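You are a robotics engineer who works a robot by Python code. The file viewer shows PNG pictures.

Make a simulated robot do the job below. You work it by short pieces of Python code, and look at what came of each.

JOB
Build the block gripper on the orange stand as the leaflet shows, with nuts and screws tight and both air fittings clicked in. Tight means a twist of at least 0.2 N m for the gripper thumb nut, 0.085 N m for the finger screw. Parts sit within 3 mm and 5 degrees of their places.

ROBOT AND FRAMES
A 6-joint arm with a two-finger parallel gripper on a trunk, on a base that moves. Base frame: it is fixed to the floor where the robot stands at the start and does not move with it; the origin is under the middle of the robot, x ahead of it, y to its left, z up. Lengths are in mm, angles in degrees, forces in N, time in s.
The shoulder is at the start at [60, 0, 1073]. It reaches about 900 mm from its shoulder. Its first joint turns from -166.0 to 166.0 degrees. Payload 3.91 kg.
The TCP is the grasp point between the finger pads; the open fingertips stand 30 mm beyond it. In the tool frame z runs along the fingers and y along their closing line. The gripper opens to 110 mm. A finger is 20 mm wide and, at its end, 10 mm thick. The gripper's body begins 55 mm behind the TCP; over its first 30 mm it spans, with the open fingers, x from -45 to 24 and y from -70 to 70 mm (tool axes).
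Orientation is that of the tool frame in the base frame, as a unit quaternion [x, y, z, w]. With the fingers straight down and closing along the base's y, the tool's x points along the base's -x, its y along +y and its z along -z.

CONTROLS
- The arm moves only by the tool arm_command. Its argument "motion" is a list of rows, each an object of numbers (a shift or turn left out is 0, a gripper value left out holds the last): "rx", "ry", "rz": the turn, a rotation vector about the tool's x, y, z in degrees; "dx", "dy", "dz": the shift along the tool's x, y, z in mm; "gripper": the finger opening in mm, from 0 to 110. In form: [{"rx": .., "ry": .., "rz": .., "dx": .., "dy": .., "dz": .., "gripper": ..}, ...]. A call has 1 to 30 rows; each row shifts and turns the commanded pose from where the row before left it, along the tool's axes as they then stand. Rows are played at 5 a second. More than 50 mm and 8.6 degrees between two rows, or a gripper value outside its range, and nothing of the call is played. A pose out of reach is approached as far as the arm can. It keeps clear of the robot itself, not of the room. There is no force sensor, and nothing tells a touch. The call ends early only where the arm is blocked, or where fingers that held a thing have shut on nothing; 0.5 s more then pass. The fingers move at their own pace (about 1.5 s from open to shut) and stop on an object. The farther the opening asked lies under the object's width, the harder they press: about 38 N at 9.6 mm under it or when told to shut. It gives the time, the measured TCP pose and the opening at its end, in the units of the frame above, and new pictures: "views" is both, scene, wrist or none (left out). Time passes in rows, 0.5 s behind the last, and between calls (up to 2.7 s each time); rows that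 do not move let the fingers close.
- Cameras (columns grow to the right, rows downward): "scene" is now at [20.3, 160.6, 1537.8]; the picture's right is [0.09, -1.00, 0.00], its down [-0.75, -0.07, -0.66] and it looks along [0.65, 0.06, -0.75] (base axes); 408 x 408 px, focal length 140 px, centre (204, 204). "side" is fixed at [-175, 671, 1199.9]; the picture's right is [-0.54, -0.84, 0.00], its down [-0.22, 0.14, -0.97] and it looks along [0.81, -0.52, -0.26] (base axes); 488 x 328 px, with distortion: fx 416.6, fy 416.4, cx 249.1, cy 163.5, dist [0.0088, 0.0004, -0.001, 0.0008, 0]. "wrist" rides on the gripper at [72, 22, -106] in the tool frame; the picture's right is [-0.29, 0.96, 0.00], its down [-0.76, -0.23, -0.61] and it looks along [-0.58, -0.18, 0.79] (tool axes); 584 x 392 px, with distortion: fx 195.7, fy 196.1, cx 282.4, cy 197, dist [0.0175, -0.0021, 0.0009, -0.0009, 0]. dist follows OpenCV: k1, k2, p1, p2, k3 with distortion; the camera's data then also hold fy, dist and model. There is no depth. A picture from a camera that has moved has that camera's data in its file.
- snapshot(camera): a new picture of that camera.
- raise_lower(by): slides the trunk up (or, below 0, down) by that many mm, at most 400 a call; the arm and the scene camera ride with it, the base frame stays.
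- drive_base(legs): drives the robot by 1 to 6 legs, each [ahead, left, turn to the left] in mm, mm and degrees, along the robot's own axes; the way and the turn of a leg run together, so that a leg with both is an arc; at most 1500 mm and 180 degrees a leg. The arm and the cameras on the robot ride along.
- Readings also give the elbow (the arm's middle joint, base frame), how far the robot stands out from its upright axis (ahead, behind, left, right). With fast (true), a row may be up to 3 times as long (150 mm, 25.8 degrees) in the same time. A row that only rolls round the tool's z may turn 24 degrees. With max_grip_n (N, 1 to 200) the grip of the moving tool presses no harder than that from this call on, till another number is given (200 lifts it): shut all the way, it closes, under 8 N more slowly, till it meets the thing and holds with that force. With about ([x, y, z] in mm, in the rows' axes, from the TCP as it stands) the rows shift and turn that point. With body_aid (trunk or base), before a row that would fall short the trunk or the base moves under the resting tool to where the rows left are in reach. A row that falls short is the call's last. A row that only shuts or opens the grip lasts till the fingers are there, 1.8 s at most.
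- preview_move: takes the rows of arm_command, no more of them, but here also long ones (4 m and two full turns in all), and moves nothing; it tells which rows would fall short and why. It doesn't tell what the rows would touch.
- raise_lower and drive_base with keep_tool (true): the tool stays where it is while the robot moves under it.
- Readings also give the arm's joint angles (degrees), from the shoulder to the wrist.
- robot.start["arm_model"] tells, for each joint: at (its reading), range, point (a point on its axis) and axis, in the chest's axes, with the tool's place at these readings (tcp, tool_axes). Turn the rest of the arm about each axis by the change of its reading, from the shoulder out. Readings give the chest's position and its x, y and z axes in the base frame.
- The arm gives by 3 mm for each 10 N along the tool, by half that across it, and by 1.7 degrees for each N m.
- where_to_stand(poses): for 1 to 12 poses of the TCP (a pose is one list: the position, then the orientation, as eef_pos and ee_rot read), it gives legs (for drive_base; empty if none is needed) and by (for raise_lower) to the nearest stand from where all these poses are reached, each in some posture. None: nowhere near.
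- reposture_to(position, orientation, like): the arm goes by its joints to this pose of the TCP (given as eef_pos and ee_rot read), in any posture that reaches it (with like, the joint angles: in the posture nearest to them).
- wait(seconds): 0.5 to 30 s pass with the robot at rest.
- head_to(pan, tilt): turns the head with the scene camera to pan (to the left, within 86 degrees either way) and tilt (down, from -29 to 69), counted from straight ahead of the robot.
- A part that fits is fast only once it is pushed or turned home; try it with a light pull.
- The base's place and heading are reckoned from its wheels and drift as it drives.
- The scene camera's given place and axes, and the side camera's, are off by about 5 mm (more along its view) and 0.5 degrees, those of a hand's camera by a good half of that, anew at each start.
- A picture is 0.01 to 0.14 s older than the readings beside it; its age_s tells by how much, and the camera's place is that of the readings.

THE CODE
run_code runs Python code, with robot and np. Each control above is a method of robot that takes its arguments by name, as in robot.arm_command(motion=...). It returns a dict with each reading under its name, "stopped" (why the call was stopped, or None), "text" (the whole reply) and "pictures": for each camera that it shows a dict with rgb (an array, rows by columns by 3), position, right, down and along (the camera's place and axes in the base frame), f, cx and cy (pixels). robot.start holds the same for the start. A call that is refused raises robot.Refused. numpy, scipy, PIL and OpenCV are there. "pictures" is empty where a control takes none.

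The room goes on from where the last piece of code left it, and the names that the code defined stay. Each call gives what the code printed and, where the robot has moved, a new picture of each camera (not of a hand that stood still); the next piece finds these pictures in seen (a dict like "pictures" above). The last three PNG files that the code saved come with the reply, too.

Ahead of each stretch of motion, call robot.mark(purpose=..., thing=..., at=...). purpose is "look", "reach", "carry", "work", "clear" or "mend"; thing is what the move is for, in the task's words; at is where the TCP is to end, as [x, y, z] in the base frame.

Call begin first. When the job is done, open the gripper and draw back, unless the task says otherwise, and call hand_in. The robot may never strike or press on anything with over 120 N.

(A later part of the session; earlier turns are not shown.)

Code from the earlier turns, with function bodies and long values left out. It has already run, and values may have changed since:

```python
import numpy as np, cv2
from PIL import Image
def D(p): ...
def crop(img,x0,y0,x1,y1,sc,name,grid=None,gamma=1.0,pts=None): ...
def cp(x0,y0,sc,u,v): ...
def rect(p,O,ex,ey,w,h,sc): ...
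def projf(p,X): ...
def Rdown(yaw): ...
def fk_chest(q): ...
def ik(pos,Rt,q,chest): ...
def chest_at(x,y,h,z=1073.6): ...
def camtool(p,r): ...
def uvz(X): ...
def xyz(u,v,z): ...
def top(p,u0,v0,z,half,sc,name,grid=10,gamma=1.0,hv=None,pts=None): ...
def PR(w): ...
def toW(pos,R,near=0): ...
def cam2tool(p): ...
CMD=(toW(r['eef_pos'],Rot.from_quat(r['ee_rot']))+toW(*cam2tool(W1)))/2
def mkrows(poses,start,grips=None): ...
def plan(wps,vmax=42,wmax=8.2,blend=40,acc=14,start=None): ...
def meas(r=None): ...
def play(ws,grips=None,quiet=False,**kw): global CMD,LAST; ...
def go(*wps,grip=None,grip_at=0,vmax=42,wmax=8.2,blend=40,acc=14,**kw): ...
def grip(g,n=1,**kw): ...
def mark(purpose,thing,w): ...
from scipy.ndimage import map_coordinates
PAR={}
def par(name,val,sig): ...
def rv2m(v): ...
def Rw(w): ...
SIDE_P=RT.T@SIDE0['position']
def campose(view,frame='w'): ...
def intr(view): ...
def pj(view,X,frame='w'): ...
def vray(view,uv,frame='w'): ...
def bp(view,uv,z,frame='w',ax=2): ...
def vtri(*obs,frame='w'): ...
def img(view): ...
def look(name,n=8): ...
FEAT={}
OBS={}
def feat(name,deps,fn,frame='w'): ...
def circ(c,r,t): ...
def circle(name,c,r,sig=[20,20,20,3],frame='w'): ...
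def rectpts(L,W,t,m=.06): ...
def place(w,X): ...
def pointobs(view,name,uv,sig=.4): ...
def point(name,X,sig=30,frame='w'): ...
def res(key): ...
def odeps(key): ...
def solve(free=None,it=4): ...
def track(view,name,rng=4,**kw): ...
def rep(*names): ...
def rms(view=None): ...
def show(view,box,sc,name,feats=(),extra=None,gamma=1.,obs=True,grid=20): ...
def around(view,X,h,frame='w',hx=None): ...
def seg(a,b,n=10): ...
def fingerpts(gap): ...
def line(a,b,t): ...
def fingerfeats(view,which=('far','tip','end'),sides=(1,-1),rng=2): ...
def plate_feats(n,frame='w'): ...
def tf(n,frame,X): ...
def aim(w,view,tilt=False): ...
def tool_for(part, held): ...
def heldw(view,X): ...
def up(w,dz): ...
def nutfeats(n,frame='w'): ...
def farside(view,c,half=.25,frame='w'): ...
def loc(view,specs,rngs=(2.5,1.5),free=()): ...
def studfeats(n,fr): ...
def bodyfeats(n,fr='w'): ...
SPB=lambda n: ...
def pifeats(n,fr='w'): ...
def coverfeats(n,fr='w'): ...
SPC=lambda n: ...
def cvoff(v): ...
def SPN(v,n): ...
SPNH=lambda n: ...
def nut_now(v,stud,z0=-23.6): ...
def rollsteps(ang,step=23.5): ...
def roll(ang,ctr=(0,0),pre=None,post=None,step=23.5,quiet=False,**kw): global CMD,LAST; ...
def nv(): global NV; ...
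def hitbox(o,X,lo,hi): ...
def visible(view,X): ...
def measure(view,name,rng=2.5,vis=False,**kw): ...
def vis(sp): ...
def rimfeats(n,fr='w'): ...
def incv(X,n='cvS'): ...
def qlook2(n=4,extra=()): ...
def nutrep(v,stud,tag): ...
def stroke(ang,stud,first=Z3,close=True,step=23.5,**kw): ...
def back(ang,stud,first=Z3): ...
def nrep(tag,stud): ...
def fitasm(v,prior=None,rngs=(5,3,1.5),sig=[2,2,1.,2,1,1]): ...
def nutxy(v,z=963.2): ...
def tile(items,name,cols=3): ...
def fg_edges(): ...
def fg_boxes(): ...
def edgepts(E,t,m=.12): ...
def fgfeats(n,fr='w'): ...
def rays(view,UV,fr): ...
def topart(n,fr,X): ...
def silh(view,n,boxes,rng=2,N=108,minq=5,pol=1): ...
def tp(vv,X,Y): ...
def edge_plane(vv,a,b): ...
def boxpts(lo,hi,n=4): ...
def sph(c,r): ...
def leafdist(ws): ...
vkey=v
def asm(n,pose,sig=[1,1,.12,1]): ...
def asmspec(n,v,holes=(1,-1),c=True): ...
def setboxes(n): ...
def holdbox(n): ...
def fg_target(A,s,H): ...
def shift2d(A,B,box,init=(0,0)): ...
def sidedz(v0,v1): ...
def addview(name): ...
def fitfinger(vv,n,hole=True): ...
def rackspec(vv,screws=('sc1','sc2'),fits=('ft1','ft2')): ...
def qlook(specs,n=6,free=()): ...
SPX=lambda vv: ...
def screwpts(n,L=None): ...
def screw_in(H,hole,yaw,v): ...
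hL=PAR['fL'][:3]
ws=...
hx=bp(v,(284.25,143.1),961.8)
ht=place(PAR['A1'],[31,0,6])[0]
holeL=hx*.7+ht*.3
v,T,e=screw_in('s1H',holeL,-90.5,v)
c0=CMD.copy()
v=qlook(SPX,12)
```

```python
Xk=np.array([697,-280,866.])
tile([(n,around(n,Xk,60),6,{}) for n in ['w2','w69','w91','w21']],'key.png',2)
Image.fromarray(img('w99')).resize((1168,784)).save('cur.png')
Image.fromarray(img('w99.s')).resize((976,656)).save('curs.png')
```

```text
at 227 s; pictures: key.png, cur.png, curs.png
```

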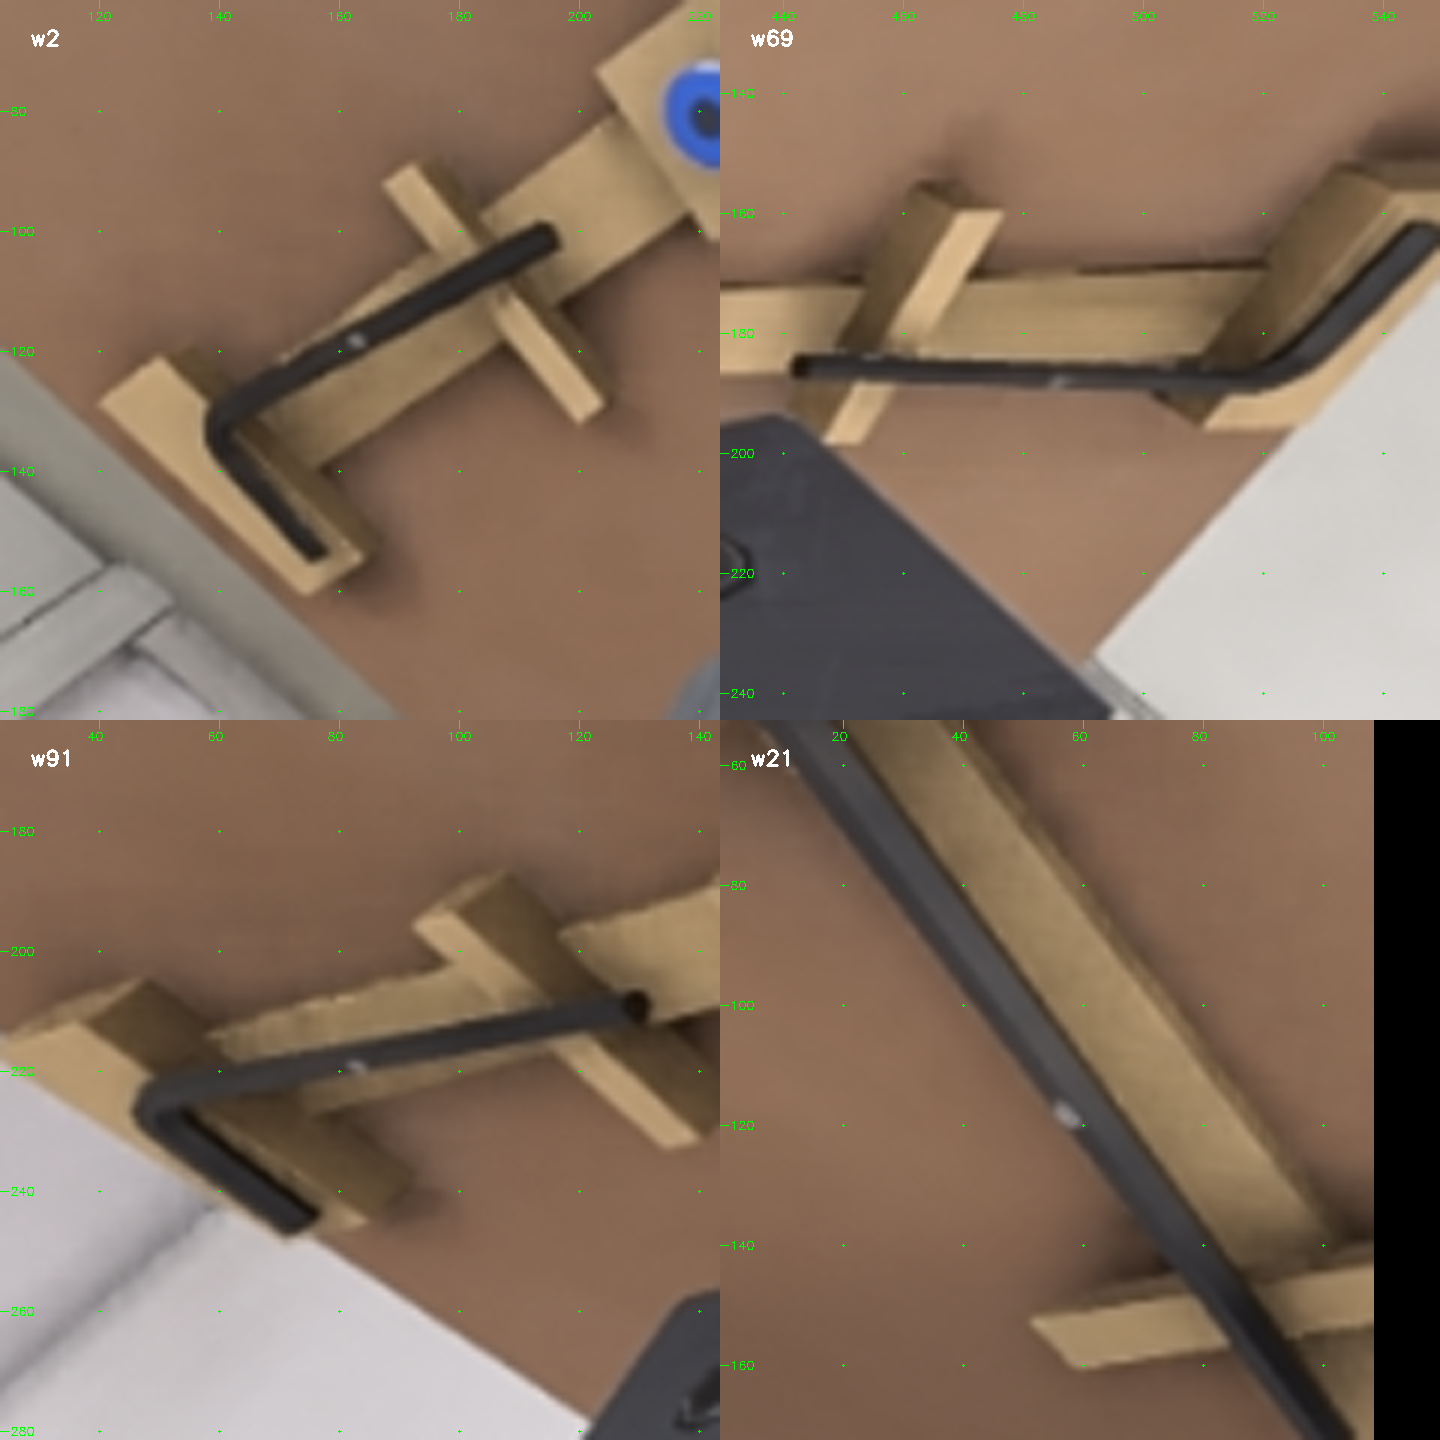

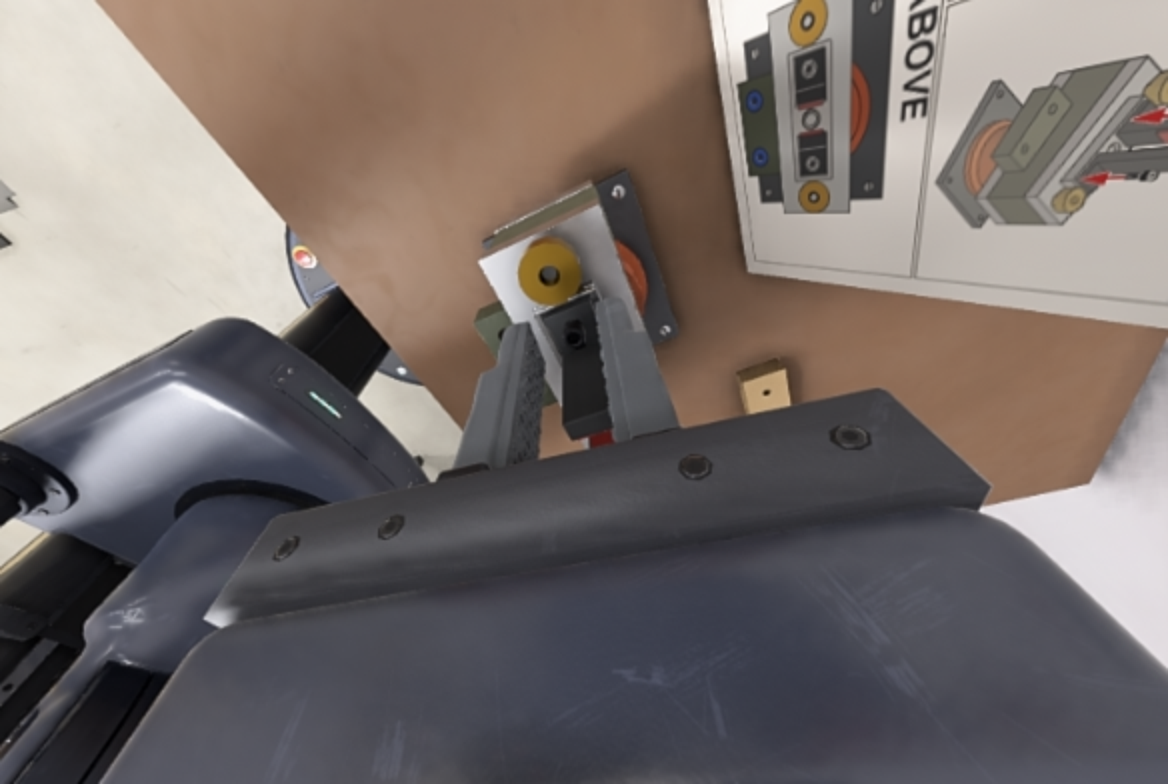

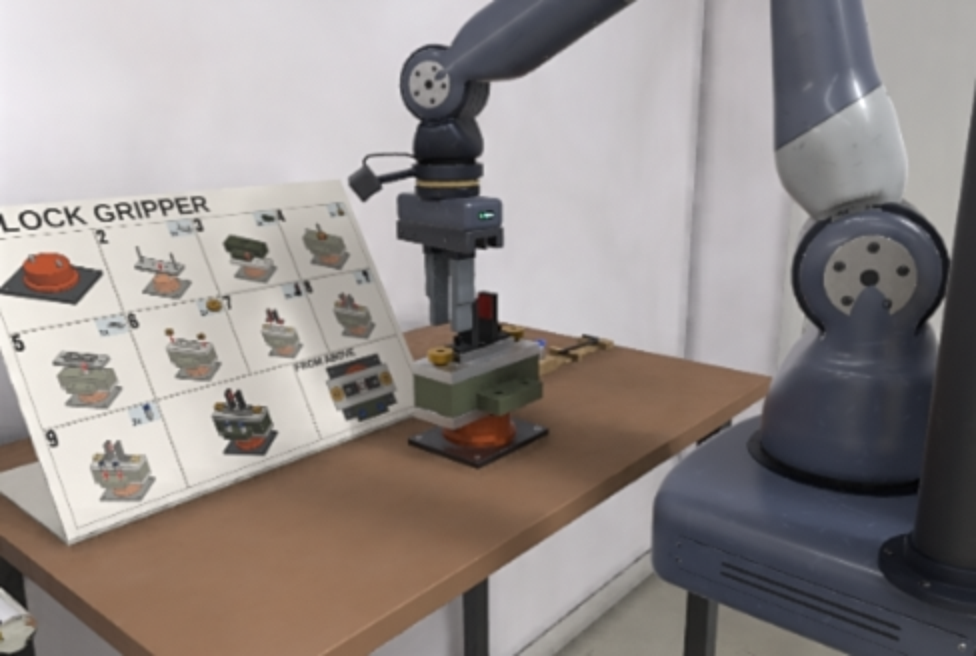

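```python
r=robot.snapshot(camera='scene'); Sc2=r['pictures']['scene']
crop(Sc2['rgb'],0,0,408,408,3,'sc.png',20,1.,[])
show('w2',(0,0,584,392),2,'a.png',grid=40)
show('w99.s',(0,0,488,328),3,'b.png',grid=40)
print({k:v_ for k,v_ in Sc2.items() if k!='rgb'}); print(PAR['@w2'],PAR['@w91'],PAR['@w69'],PAR['@w21'],PAR['@w22']); print(PAR['fing'],PAR['mount'],PAR['sidec'],SIDE_P)
```

```text
{'position': array([ 151.4,  187.3, 1537.7]), 'right': array([ 0.39, -0.92,  0.  ]), 'down': array([-0.7 , -0.29, -0.66]), 'along': array([ 0.61,  0.25, -0.75]), 'f': 140.4, 'cx': 204.0, 'cy': 204.0, 'age_s': 0.048}
[ 765.35 -151.19 1010.14  -11.9     0.03   -0.01] [691.29 -78.08 899.92   0.14   0.02   0.24] [ 758.2   -49.11  946.4  -165.24   -0.17   -0.17] [ 535.2  -222.84  913.71   98.27   -0.19    0.1 ] [ 532.67 -222.36  879.86   98.6    -0.1     0.01]
[ 1.17  9.79 30.02] [-2.18 -2.32  3.21  0.09  0.11 -0.09 -0.21 -0.58] [-4.54 -2.52  1.67 -0.03 -0.62 -0.02] [  37.29  692.44 1199.9 ]
at 227 s; pictures: sc.png, a.png, b.png
```

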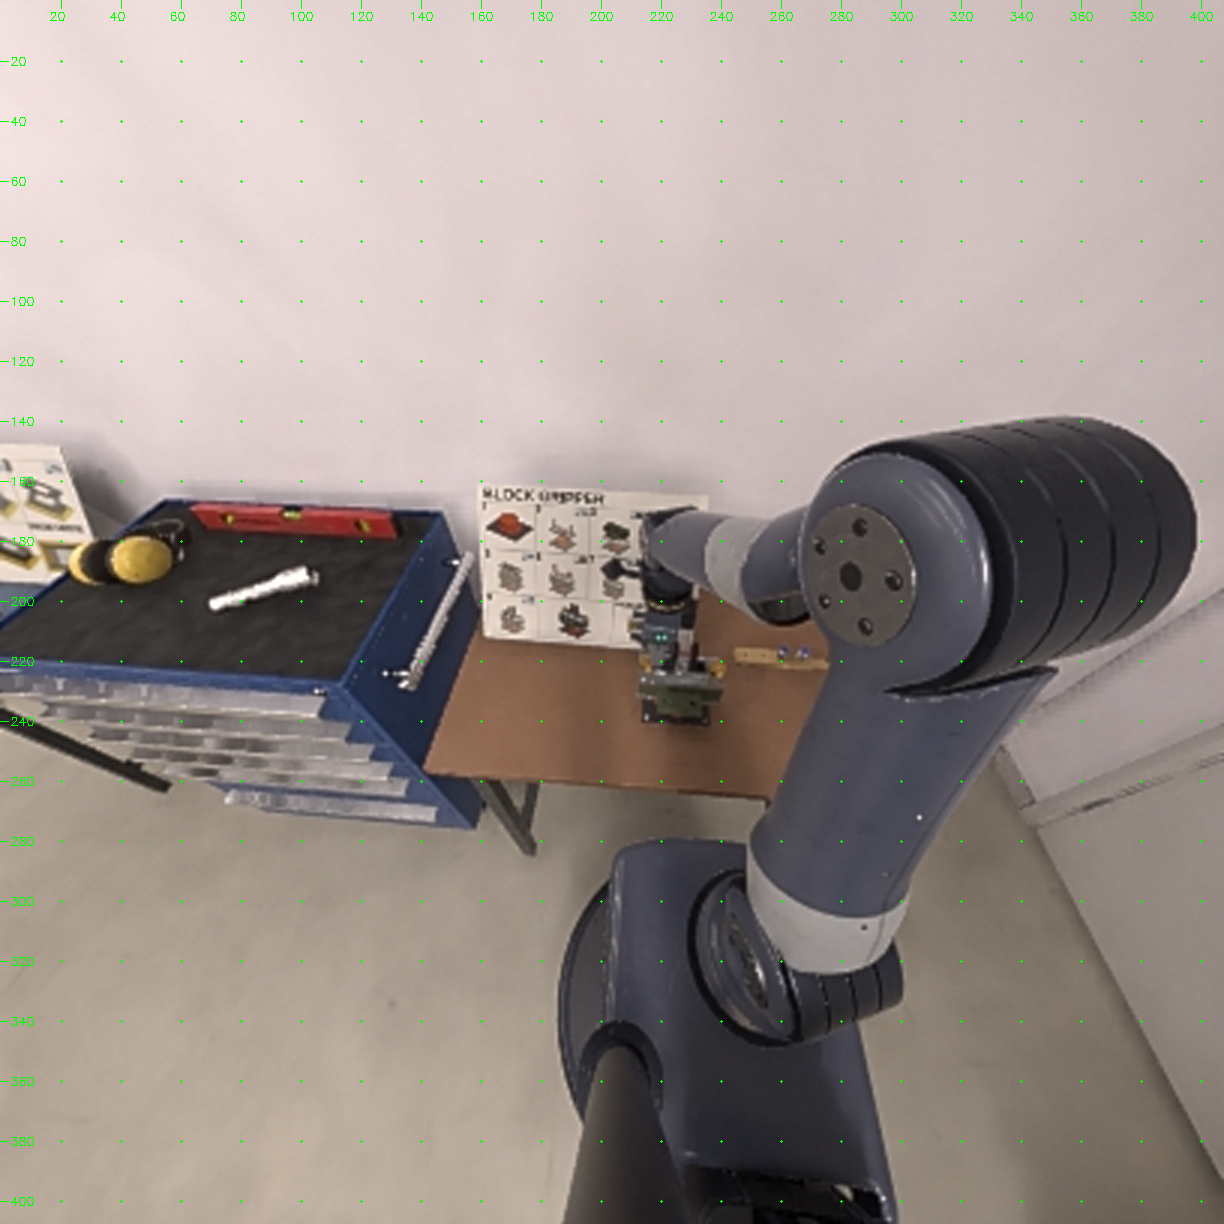

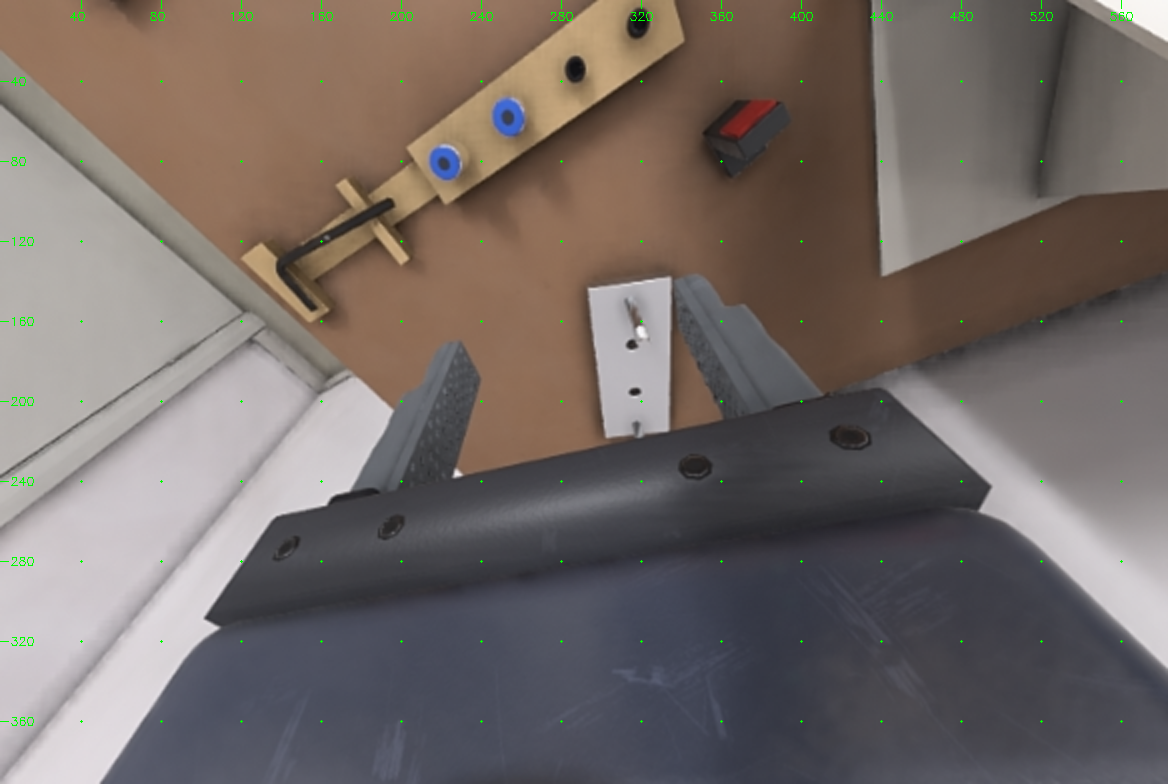

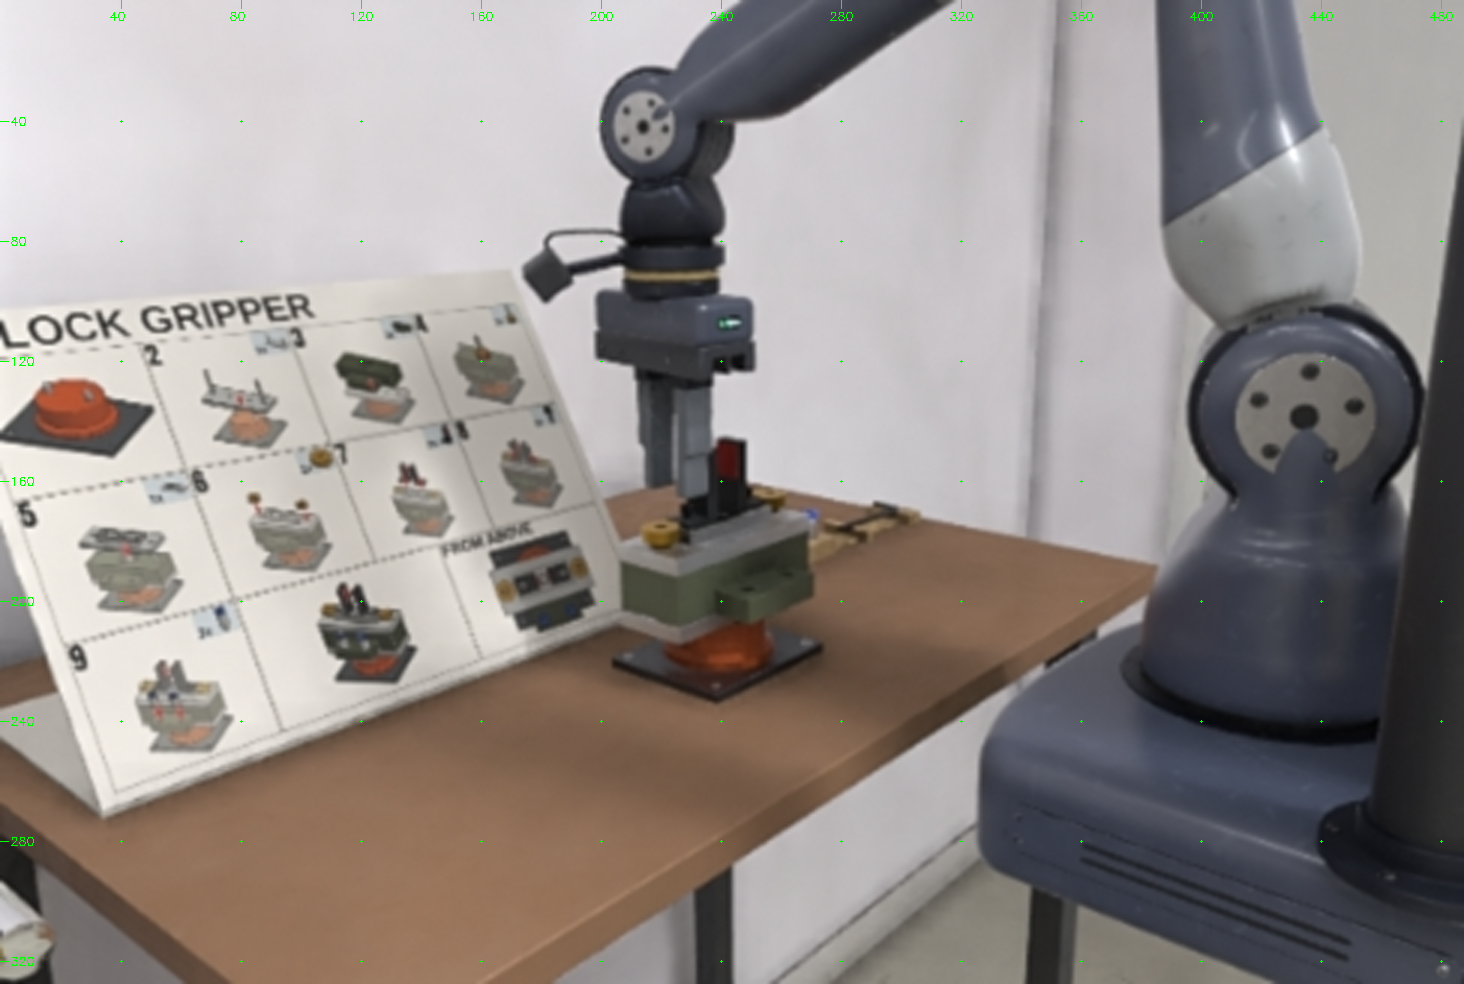

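```python
print('wall',bp('w2',(60,100),0),bp('w2',(160,196),0))
# key frame: origin tip, z toward bend, x along short leg, y normal to the L
par('keyd',[91,31,6,5.0],[5,5,3,.5]); par('key',[696,-229,867,-4.5,0],[5,5,2,5,.5])
def keyframe(n):
    p=PAR[n]
    if n.startswith('keyH'):   # in tool frame: tip xyz, beta, side angle, roll
        R0=np.array([[0,1.,0],[1,0,0],[0,0,-1.]]).T*[KS,KS,1]
        return p[:3], rv2m([0,p[3],0])@rv2m([p[4],0,0])@R0@rv2m([0,0,p[5]])
    R0=np.array([[1.,0,0],[0,0,1],[0,-1,0]]).T
    return p[:3], rv2m([0,0,p[3]])@rv2m([p[4],0,0])@R0
def keyaxis(part,t):
    L1,L2,rb,af=PAR['keyd']
    if part=='L': return np.c_[0*t,0*t,t*(L1-rb)],np.tile([1.,0,0],(len(t),1))
    if part=='B': a=t*np.pi/2; return np.c_[rb-rb*np.cos(a),0*t,L1-rb+rb*np.sin(a)],np.c_[np.cos(a),0*t,-np.sin(a)]
    if part=='S': return np.c_[rb+t*(L2-rb),0*t,L1+0*t],np.tile([0,0,-1.],(len(t),1))
def keyedge(n,part,k,t):
    o,R=keyframe(n); A,N=keyaxis(part,t); r=PAR['keyd'][3]/np.sqrt(3); a=np.radians(60*np.asarray(k))*np.ones(len(t))
    return o+(A+r*np.cos(a)[:,None]*N+r*np.sin(a)[:,None]*np.array([0,1.,0]))@R.T
def keyfeats(n,view,parts=(('L',.05,.45),('L',.5,.97),('B',.3,.7),('S',.1,.85)),ends=('L','S')):
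    fr='t' if n.startswith('keyH') else 'w'; out=[]
    for part,t0,t1 in parts:
        tm=np.array([(t0+t1)/2]); P=np.array([pj(view,keyedge(n,part,k,tm),fr)[0] for k in range(6)]); T=pj(view,keyedge(n,part,0,tm+.01),fr)[0]-P[0]; s=P@[T[1],-T[0]]
        for k in (s.argmin(),s.argmax()):
            nm='%s.%s%d_%.2f'%(n,part,k,t0); feat(nm,[n,'keyd'],lambda t,part=part,k=k,t0=t0,t1=t1:keyedge(n,part,k,t0+(t1-t0)*t),fr); out.append((nm,dict(N=14,minq=8)))
    for part in ends:
        te=np.array([0. if part=='L' else 1.]); P=np.array([pj(view,keyedge(n,part,k,te),fr)[0] for k in range(6)]); T=P[0]-pj(view,keyedge(n,part,0,abs(te-.01)),fr)[0]
        k=((P+np.roll(P,-1,0))@T).argmax(); nm='%s.%se%d'%(n,part,k)
        feat(nm,[n,'keyd'],lambda t,part=part,k=k,te=te:line(keyedge(n,part,k,te)[0],keyedge(n,part,k+1,te)[0],.2+.6*t),fr); out.append((nm,dict(N=4,minq=8)))
    return out
def keypts(n): return np.vstack([keyedge(n,p,k,np.linspace(0,1,m)) for p,m in(('L',12),('B',3),('S',4)) for k in range(6)])
print(vtri(('w2',(194.5,100.5)),('w69',(442.7,185.5)),('w91',(129.5,209.2))));print(vtri(('w2',(162.9,118.3)),('w69',(485.7,188)),('w91',(83,219.3)),('w21',(57.3,118.3))));print(vtri(('w2',(156.3,154)),('w69',(548.3,162.3)),('w91',(73.7,245))))
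tile([(n,around(n,Xk,75),5,dict(extra=pj(n,keypts('key')))) for n in ['w2','w69','w91','w22']],'key.png',2)
```

```text
wall [  354.69 -1220.54     0.  ] [ 1024.21 -1279.88     0.  ]
(array([ 696.61, -230.6 ,  862.71]), [array([0.6, 0.2]), array([0.6, 0.2]), array([-0.1, -0.5])])
(array([ 693.26, -276.72,  866.21]), [array([0.4, 0.3]), array([0.3, 0.6]), array([ 0.6, -0.1]), array([ 0.4, -0.4])])
(array([ 721.95, -325.25,  862.62]), [array([0.3, 0.5]), array([-0.2,  0.4]), array([ 0. , -0.4])])
at 227 s; pictures: key.png
```

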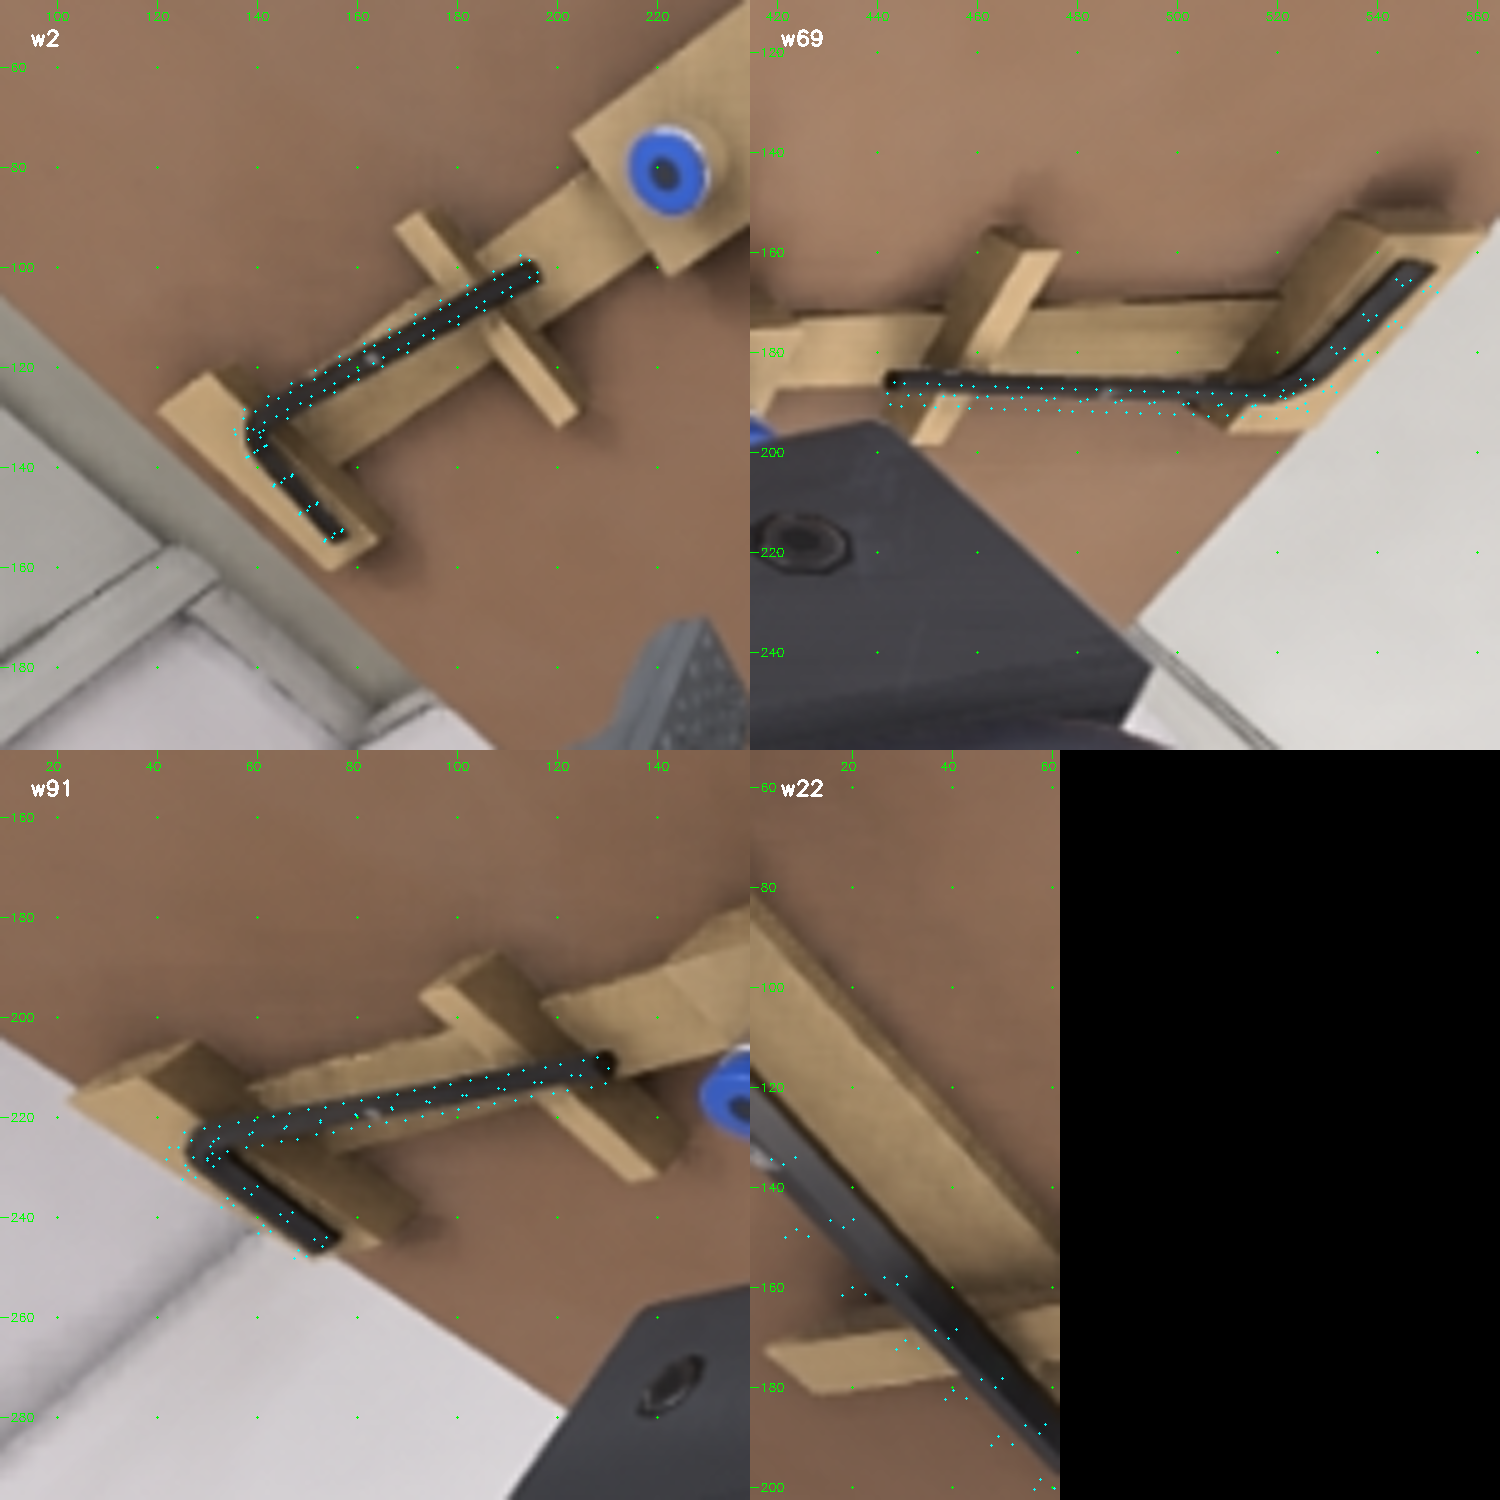

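```python
par('key',[696.6,-230.3,863,-4.5,0],[5,5,2,5,.2]); par('keyd',[91,33,6,5.0],[5,5,3,.5])
def emeasure(view,name,inside,rng=1.5,N=12,pol=1,minq=6,wt=1.,usevis=True):
    deps,fn,fr=FEAT[name]; t=(np.arange(N)+.5)/N
    P=pj(view,fn(t),fr); T=pj(view,fn(t+1e-4),fr)-P; T/=np.linalg.norm(T,axis=1)[:,None]+1e-12; Nn=np.c_[T[:,1],-T[:,0]]
    if np.sum((P-pj(view,inside(t),fr))*Nn)<0: Nn=-Nn
    I=img(view).astype(float).mean(2); s=np.arange(-rng-.5,rng+.51,.1); Q=P[:,None]+s[None,:,None]*Nn[:,None]
    pr=map_coordinates(I,[Q[...,1],Q[...,0]],order=3,mode='nearest'); G=pr[:,10:]-pr[:,:-10]; G=abs(G) if pol==0 else pol*G; sm=s[5:-5]
    k=G.argmax(1); q=G.max(1); ok=(k>0)&(k<len(sm)-1)&(q>minq)&(P[:,0]>2)&(P[:,1]>2)&(P[:,0]<I.shape[1]-3)&(P[:,1]<I.shape[0]-3)
    if usevis:
        X=fn(t)
        if fr=='t': w=PAR['@'+view.split('.')[0]]; X=w[:3]+X@Rw(w).T
        ok&=visible(view,X)
    M=P+sm[k][:,None]*Nn
    if ok.sum()>=2: OBS[(view,name)]=dict(t=t[ok],M=M[ok],N=Nn[ok],w=wt*min(1,np.sqrt(6/ok.sum()))/.2)
    else: OBS.pop((view,name),None)
    return ok.sum()
def kmeasure(n,view,rng=1.5,parts=(('L',.04,.45),('L',.5,.97),('B',.3,.7),('S',.1,.85)),ends=('L','S'),minq=8):
    fr='t' if n.startswith('keyH') else 'w'; out=[]
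    for k_ in [k_ for k_ in OBS if k_[0]==view and k_[1].startswith(n+'.')]: OBS.pop(k_)
    def ax(part,t): o,R=keyframe(n); return o+keyaxis(part,t)[0]@R.T
    for part,t0,t1 in parts:
        tm=np.array([(t0+t1)/2]); P=np.array([pj(view,keyedge(n,part,k,tm),fr)[0] for k in range(6)]); T=pj(view,keyedge(n,part,0,tm+.01),fr)[0]-P[0]; s=P@[T[1],-T[0]]
        for k in (s.argmin(),s.argmax()):
            nm='%s.%s%d_%.2f_%.2f'%(n,part,k,t0,t1); feat(nm,[n,'keyd'],lambda t,part=part,k=k,t0=t0,t1=t1:keyedge(n,part,k,t0+(t1-t0)*t),fr); out.append(nm)
            emeasure(view,nm,lambda t:ax(part,t0+(t1-t0)*t),rng,N=14 if part!='B' else 4,minq=minq)
    for part in ends:
        te=np.array([0. if part=='L' else 1.]); P=np.array([pj(view,keyedge(n,part,k,te),fr)[0] for k in range(6)]); T=P[0]-pj(view,keyedge(n,part,0,abs(te-.01)),fr)[0]
        k=((P+np.roll(P,-1,0))@T).argmax(); nm='%s.%se%d'%(n,part,k)
        feat(nm,[n,'keyd'],lambda t,part=part,k=k,te=te:line(keyedge(n,part,k,te)[0],keyedge(n,part,k+1,te)[0],.2+.6*t),fr); out.append(nm)
        emeasure(view,nm,lambda t:ax(part,abs(te-.1)+0*t),rng,N=3,minq=minq)
    return out
def rectmeasure(n,view,rng=1.5,pol=-1):   # PAR[n]=[u,v,z,yaw,hx,hy]
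    out=[]; C=np.array([[1,1],[-1,1],[-1,-1],[1,-1],[1,1.]])
    for i in range(4):
        nm='%s.e%d'%(n,i); feat(nm,[n],lambda t,i=i:place(PAR[n][:4],line(np.r_[C[i]*PAR[n][4:],0],np.r_[C[i+1]*PAR[n][4:],0],.08+.84*t))); out.append(nm)
        emeasure(view,nm,lambda t:np.tile(PAR[n][:3],(len(t),1)),rng,N=20 if i%2==0 else 5,pol=pol)
    return out
KV=['w2','w69','w91','w21','w22']
for rg in (2,1.5,1):
    kf={vv:kmeasure('key',vv,rg) for vv in KV}; solve(['key','keyd'])
rep('key','keyd')
for uv in [(120,128.5),(130,121),(163.5,155),(154.5,160.5),(167.5,92),(172.5,88.7),(204,128.5),(200,132)]: print(bp('w2',uv,860.5))
tile([(n,around(n,Xk,75),5,dict(feats=kf[n])) for n in ['w2','w69','w91','w21']],'key.png',2)
for vv in KV: rms(vv)
```

```text
key [ 696.76 -230.2   862.98   -4.37   -0.5 ] +- [0.05 0.09 0.05 0.06 0.06]
keyd [91.4  32.46  7.91  4.98] +- [0.14 0.12 0.19 0.03]
[ 675.79 -337.96  860.5 ]
[ 675.71 -318.72  860.5 ]
[ 727.21 -319.34  860.5 ]
[ 727.08 -337.1   860.5 ]
[ 674.96 -252.64  860.5 ]
[ 675.28 -245.04  860.5 ]
[ 726.13 -244.98  860.5 ]
[ 727.08 -252.61  860.5 ]
{('w2', 'f_w2_far1'): (0.43, 8), ('w2', 'f_w2_end1'): (0.19, 8), ('w2', 'f_w2_far-1'): (0.12, 8), ('w2', 'f_w2_tip-1'): (0.12, 8), ('w2', 'f_w2_end-1'): (0.26, 8), ('w2', 'bp.rect'): (0.13, 38), ('w2', 'bp.h1'): (0.2, 20), ('w2', 'bp.h-1'): (0.39, 13), ('w2', 'rack'): (0.15, 26), ('w2', 'sc1'): (0.31, 20), ('w2', 'sc2'): (0.09, 20), ('w2', 'ft1'): (0.11, 20), ('w2', 'ft2'): (0.23, 20), ('w2', 'fB.e'): (0.35, 23), ('w2', 'key.L3_0.04_0.45'): (0.19, 14), ('w2', 'key.L0_0.04_0.45'): (0.29, 14), ('w2', 'key.L3_0.50_0.97'): (0.36, 13), ('w2', 'key.L0_0.50_0.97'): (0.46, 14), ('w2', 'key.B3_0.30_0.70'): (0.15, 4), ('w2', 'key.B0_0.30_0.70'): (0.38, 4), ('w2', 'key.S2_0.10_0.85'): (0.06, 14), ('w2', 'key.S5_0.10_0.85'):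 (0.28, 12), ('w2', 'key.Le4'): (0.19, 3), ('w2', 'key.Se5'): (0.39, 3)}
{('w69', 'fB.e'): (0.4, 44), ('w69', 'fB.h'): (0.33, 16), ('w69', 'rack'): (0.18, 35), ('w69', 'sc1'): (0.33, 11), ('w69', 'key.L2_0.04_0.45'): (0.36, 14), ('w69', 'key.L5_0.04_0.45'): (0.28, 14), ('w69', 'key.L2_0.50_0.97'): (0.4, 10), ('w69', 'key.L5_0.50_0.97'): (0.33, 12), ('w69', 'key.B2_0.30_0.70'): (0.77, 4), ('w69', 'key.B5_0.30_0.70'): (0.67, 3), ('w69', 'key.S2_0.10_0.85'): (0.71, 14), ('w69', 'key.S5_0.10_0.85'): (0.51, 14), ('w69', 'key.Le3'): (0.02, 3), ('w69', 'key.Se2'): (1.15, 2)}
{('w91', 'rack'): (0.32, 23), ('w91', 'sc1'): (0.16, 7), ('w91', 'ft1'): (0.19, 11), ('w91', 'ft2'): (0.3, 11), ('w91', 'key.L4_0.04_0.45'): (0.25, 10), ('w91', 'key.L1_0.04_0.45'): (0.29, 14), ('w91', 'key.L4_0.50_0.97'): (0.21, 12), ('w91', 'key.L1_0.50_0.97'): (0.13, 5), ('w91', 'key.B2_0.30_0.70'): (0.31, 4), ('w91', 'key.S2_0.10_0.85'): (0.17, 14), ('w91', 'key.S5_0.10_0.85'): (0.27, 14), ('w91', 'key.Le5'): (0.17, 3), ('w91', 'key.Se5'): (0.05, 3)}
{('w21', 'cv.rect'): (0.17, 40), ('w21', 'cv.c'): (0.13, 20), ('w21', 'cv.h1'): (0.2, 20), ('w21', 'cv.h-1'): (0.13, 20), ('w21', 'cv.t1'): (0.15, 20), ('w21', 'cv.t-1'): (0.19, 20), ('w21', 'ft2'): (0.26, 10), ('w21', 'cv.pk1'): (0.09, 10), ('w21', 'cv.pk-1'): (0.26, 20), ('w21', 'key.L4_0.04_0.45'): (0.73, 8), ('w21', 'key.L1_0.04_0.45'): (0.88, 4), ('w21', 'key.L4_0.50_0.97'): (0.39, 14), ('w21', 'key.L1_0.50_0.97'): (0.5, 13), ('w21', 'key.B4_0.30_0.70'): (0.14, 3)}
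{('w22', 'cvH.rect'): (0.13, 16), ('w22', 'cvH.c'): (0.13, 20), ('w22', 'cvH.h-1'): (0.13, 20), ('w22', 'cvH.t1'): (0.1, 20), ('w22', 'cvH.t-1'): (0.29, 20), ('w22', 'cvH.rim0'): (0.18, 10), ('w22', 'cvH.pf-1'): (0.22, 9), ('w22', 'cvH.pk-1'): (0.51, 20), ('w22', 'key.L4_0.04_0.45'): (0.35, 14), ('w22', 'key.L1_0.04_0.45'): (0.34, 11), ('w22', 'key.L4_0.50_0.97'): (0.85, 4)}
at 227 s; pictures: key.png
```

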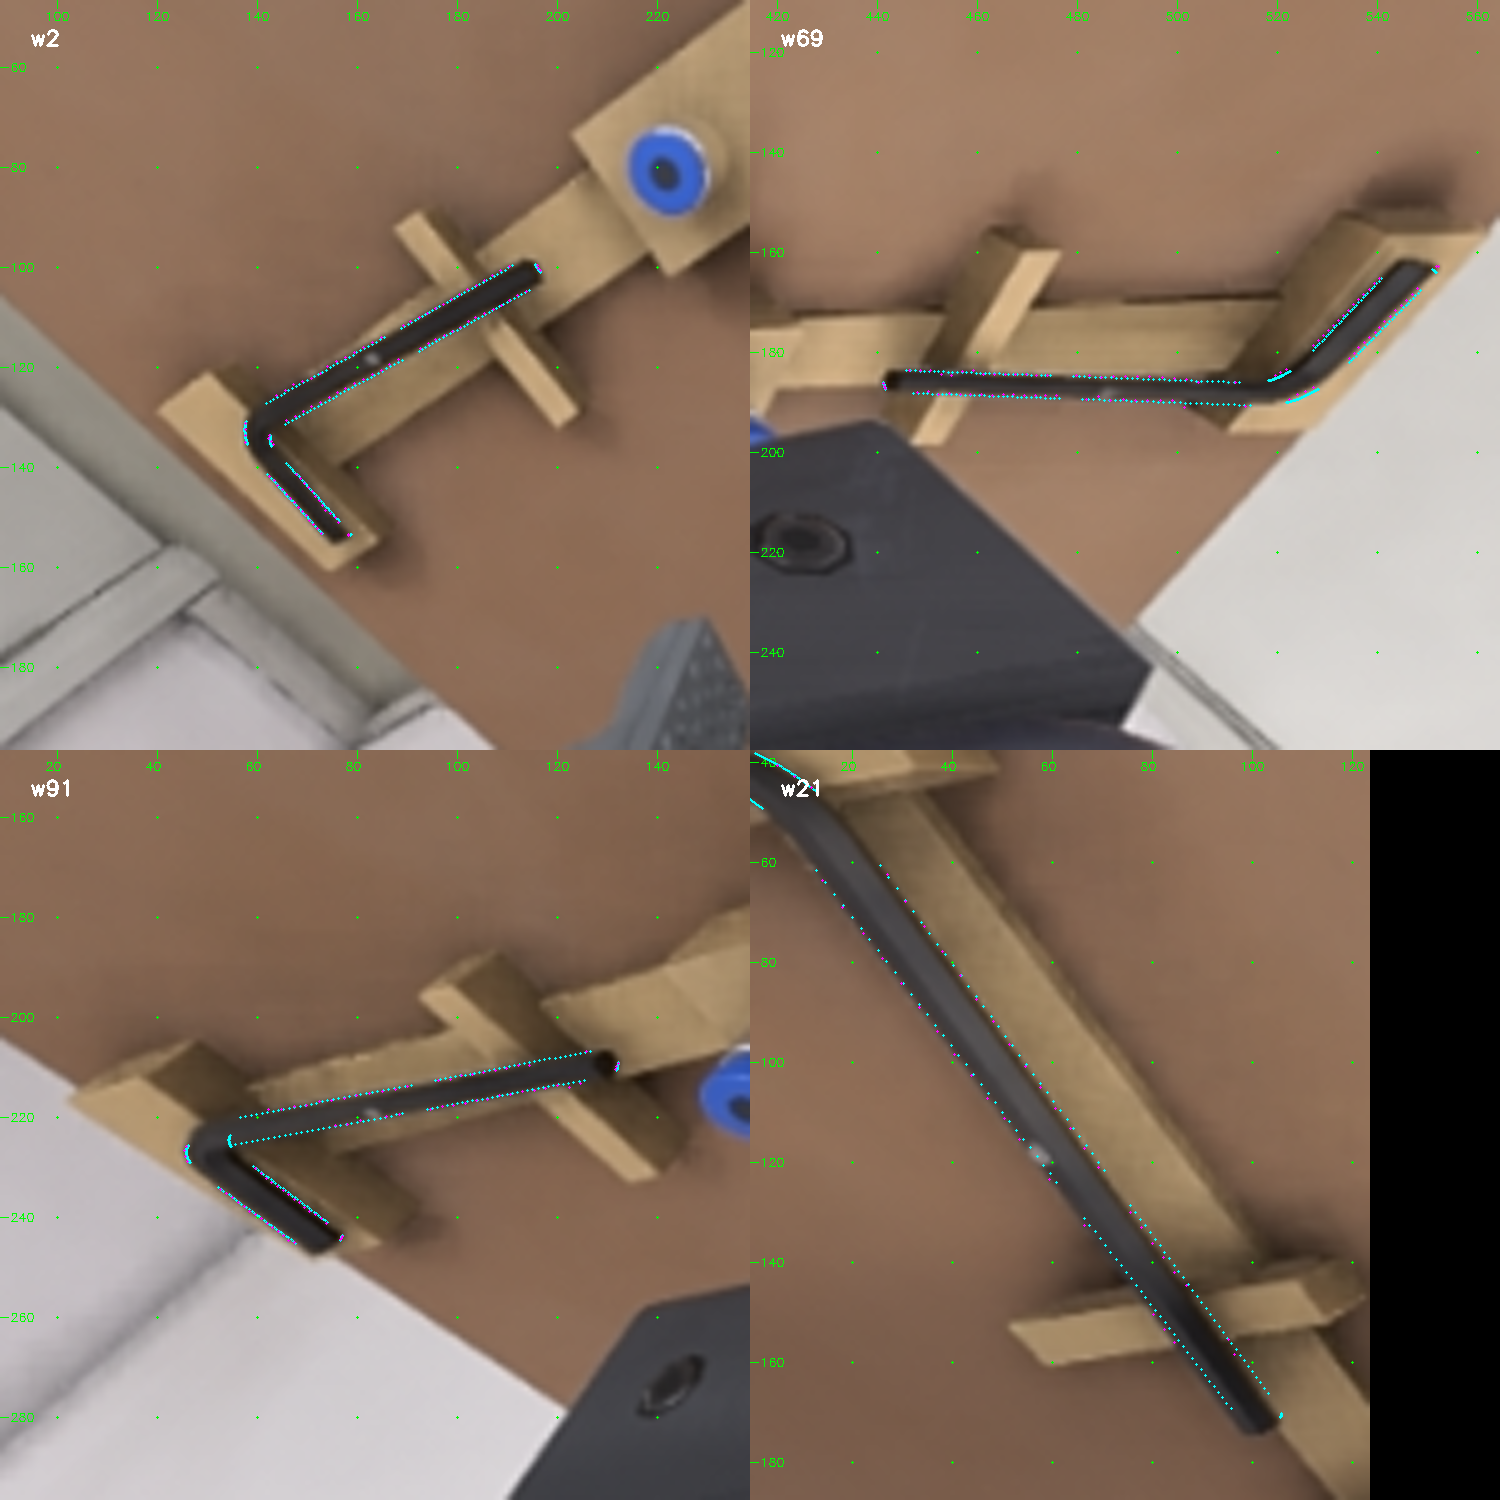

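```python
par('kb1',[701,-248.8,860.5,0,25.7,3.8],[3,3,1.5,1,2,1]); par('kb2',[701.4,-328.3,860.5,0,25.7,9.2],[3,3,1.5,1,2,1])
PH=0
def keyedge(n,part,k,t):
    o,R=keyframe(n); A,N=keyaxis(part,t); r=PAR['keyd'][3]/np.sqrt(3); a=np.radians(60*np.asarray(k)+PH)*np.ones(len(t))
    return o+(A+r*np.cos(a)[:,None]*N+r*np.sin(a)[:,None]*np.array([0,1.,0]))@R.T
sav={k:v_.copy() for k,v_ in PAR.items()}
for PH in (30,0):
    for k in sav: PAR[k][:]=sav[k]
    for rg in (2,1.5,1):
        kf={vv:kmeasure('key',vv,rg)+rectmeasure('kb1',vv,rg)+rectmeasure('kb2',vv,rg) for vv in KV}; solve(['key','keyd','kb1','kb2']+['@'+vv for vv in KV])
    print(PH); rep('key','keyd','kb1','kb2')
    for vv in KV: print(vv,PAR['@'+vv]-sav['@'+vv],{k[1][4:11]:round(float(np.median(res(k))),2) for k in OBS if k[0]==vv and k[1].startswith('key.')})
tile([('w91',(120,200,140,220),30,dict(gamma=.6)),('w21',(80,150,115,180),20,dict(gamma=.6)),('w91',(62,232,84,254),28,dict(gamma=.6)),('w22',around('w22',PAR['key'][:3],22),14,dict(gamma=.6))],'key.png',2)
```

```text
30
key [ 696.65 -229.55  863.9    -4.65    0.1 ] +- [0.07 0.08 0.08 0.07 0.06]
keyd [92.15 33.06  9.64  5.15] +- [0.13 0.12 0.19 0.03]
kb1 [ 701.03 -248.68  861.05    0.44   25.97    3.87] +- [0.06 0.07 0.08 0.11 0.04 0.03]
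kb2 [ 701.62 -327.85  860.72    0.98   25.85   10.12] +- [0.08 0.13 0.12 0.22 0.05 0.08]
w2 [-0.01 -0.07  0.13 -0.01  0.   -0.04] {'L3_0.04': -0.21, 'L0_0.04': -0.29, 'L3_0.50': -0.22, 'L0_0.50': -0.18, 'B2_0.30': 0.17, 'B5_0.30': 0.78, 'S2_0.10': 0.36, 'S5_0.10': 0.24, 'Le4': 0.08, 'Se5': -0.12}
w69 [ 0.03  0.08  0.21 -0.09 -0.1  -0.05] {'L2_0.04': 0.6, 'L5_0.04': 0.45, 'L2_0.50': 0.44, 'L5_0.50': 0.21, 'B2_0.30': -0.3, 'B5_0.30': -0.1, 'S2_0.10': -0.11, 'S5_0.10': -0.29, 'Le3': 0.18, 'Se1': -0.4}
w91 [ 0.03  0.04  0.1  -0.06 -0.04 -0.03] {'L3_0.04': 0.56, 'L0_0.04': 0.54, 'L3_0.50': 0.55, 'L0_0.50': 0.49, 'B2_0.30': -0.15, 'B5_0.30': -0.56, 'S1_0.10': -0.29, 'S4_0.10': -0.21, 'Le4': 0.09, 'Se5': 0.01}
w21 [ 0.1  -0.01 -0.12 -0.01 -0.07 -0.09] {'L3_0.04': 0.1, 'L0_0.04': 0.0, 'L3_0.50': 0.0, 'L0_0.50': -0.0, 'B3_0.30': -0.07, 'Le2': 0.01}
w22 [ 0.96 -0.62 -0.   -0.01  0.06 -0.04] {'L3_0.04': -0.31, 'L0_0.04': -0.24, 'L3_0.50': -0.11, 'Le2': -0.18}
0
key [ 696.62 -229.49  863.88   -4.61    0.1 ] +- [0.06 0.08 0.09 0.06 0.06]
keyd [92.31 33.17  8.6   4.93] +- [0.13 0.1  0.17 0.02]
kb1 [ 701.   -248.7   861.08    0.43   25.98    3.88] +- [0.06 0.07 0.08 0.11 0.04 0.03]
kb2 [ 701.58 -327.88  860.79    0.96   25.85   10.16] +- [0.08 0.13 0.12 0.22 0.05 0.08]
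w2 [ 0.05 -0.05  0.19 -0.01  0.02 -0.03] {'L3_0.04': 0.1, 'L0_0.04': -0.05, 'L3_0.50': -0.0, 'L0_0.50': 0.05, 'B3_0.30': 0.11, 'B0_0.30': 0.03, 'S2_0.10': 0.13, 'S5_0.10': 0.02, 'Le4': -0.0, 'Se5': 0.37}
w69 [-0.02  0.14  0.14 -0.11 -0.09 -0.09] {'L2_0.04': 0.16, 'L5_0.04': 0.19, 'L2_0.50': -0.09, 'L5_0.50': -0.01, 'B2_0.30': 0.04, 'B5_0.30': 0.0, 'S2_0.10': 0.1, 'S5_0.10': 0.0, 'Le3': 0.22, 'Se2': -0.13}
w91 [ 0.04  0.02  0.05 -0.04 -0.06 -0.03] {'L4_0.04': 0.04, 'L1_0.04': 0.01, 'L4_0.50': 0.09, 'L1_0.50': 0.01, 'B2_0.30': -0.06, 'S2_0.10': 0.01, 'S5_0.10': -0.01, 'Le5': 0.21, 'Se5': -0.01}
w21 [ 0.1  -0.01 -0.12 -0.01 -0.07 -0.09] {'L4_0.04': 0.0, 'L1_0.04': -0.1, 'L4_0.50': -0.1, 'L1_0.50': -0.11, 'B4_0.30': 0.02, 'Le3': -0.09}
w22 [ 0.85 -0.52  0.12 -0.06 -0.02 -0.02] {'L4_0.04': -0.01, 'L1_0.04': 0.01, 'L4_0.50': -0.01, 'Le3': -0.21}
at 227 s; pictures: key.png
```

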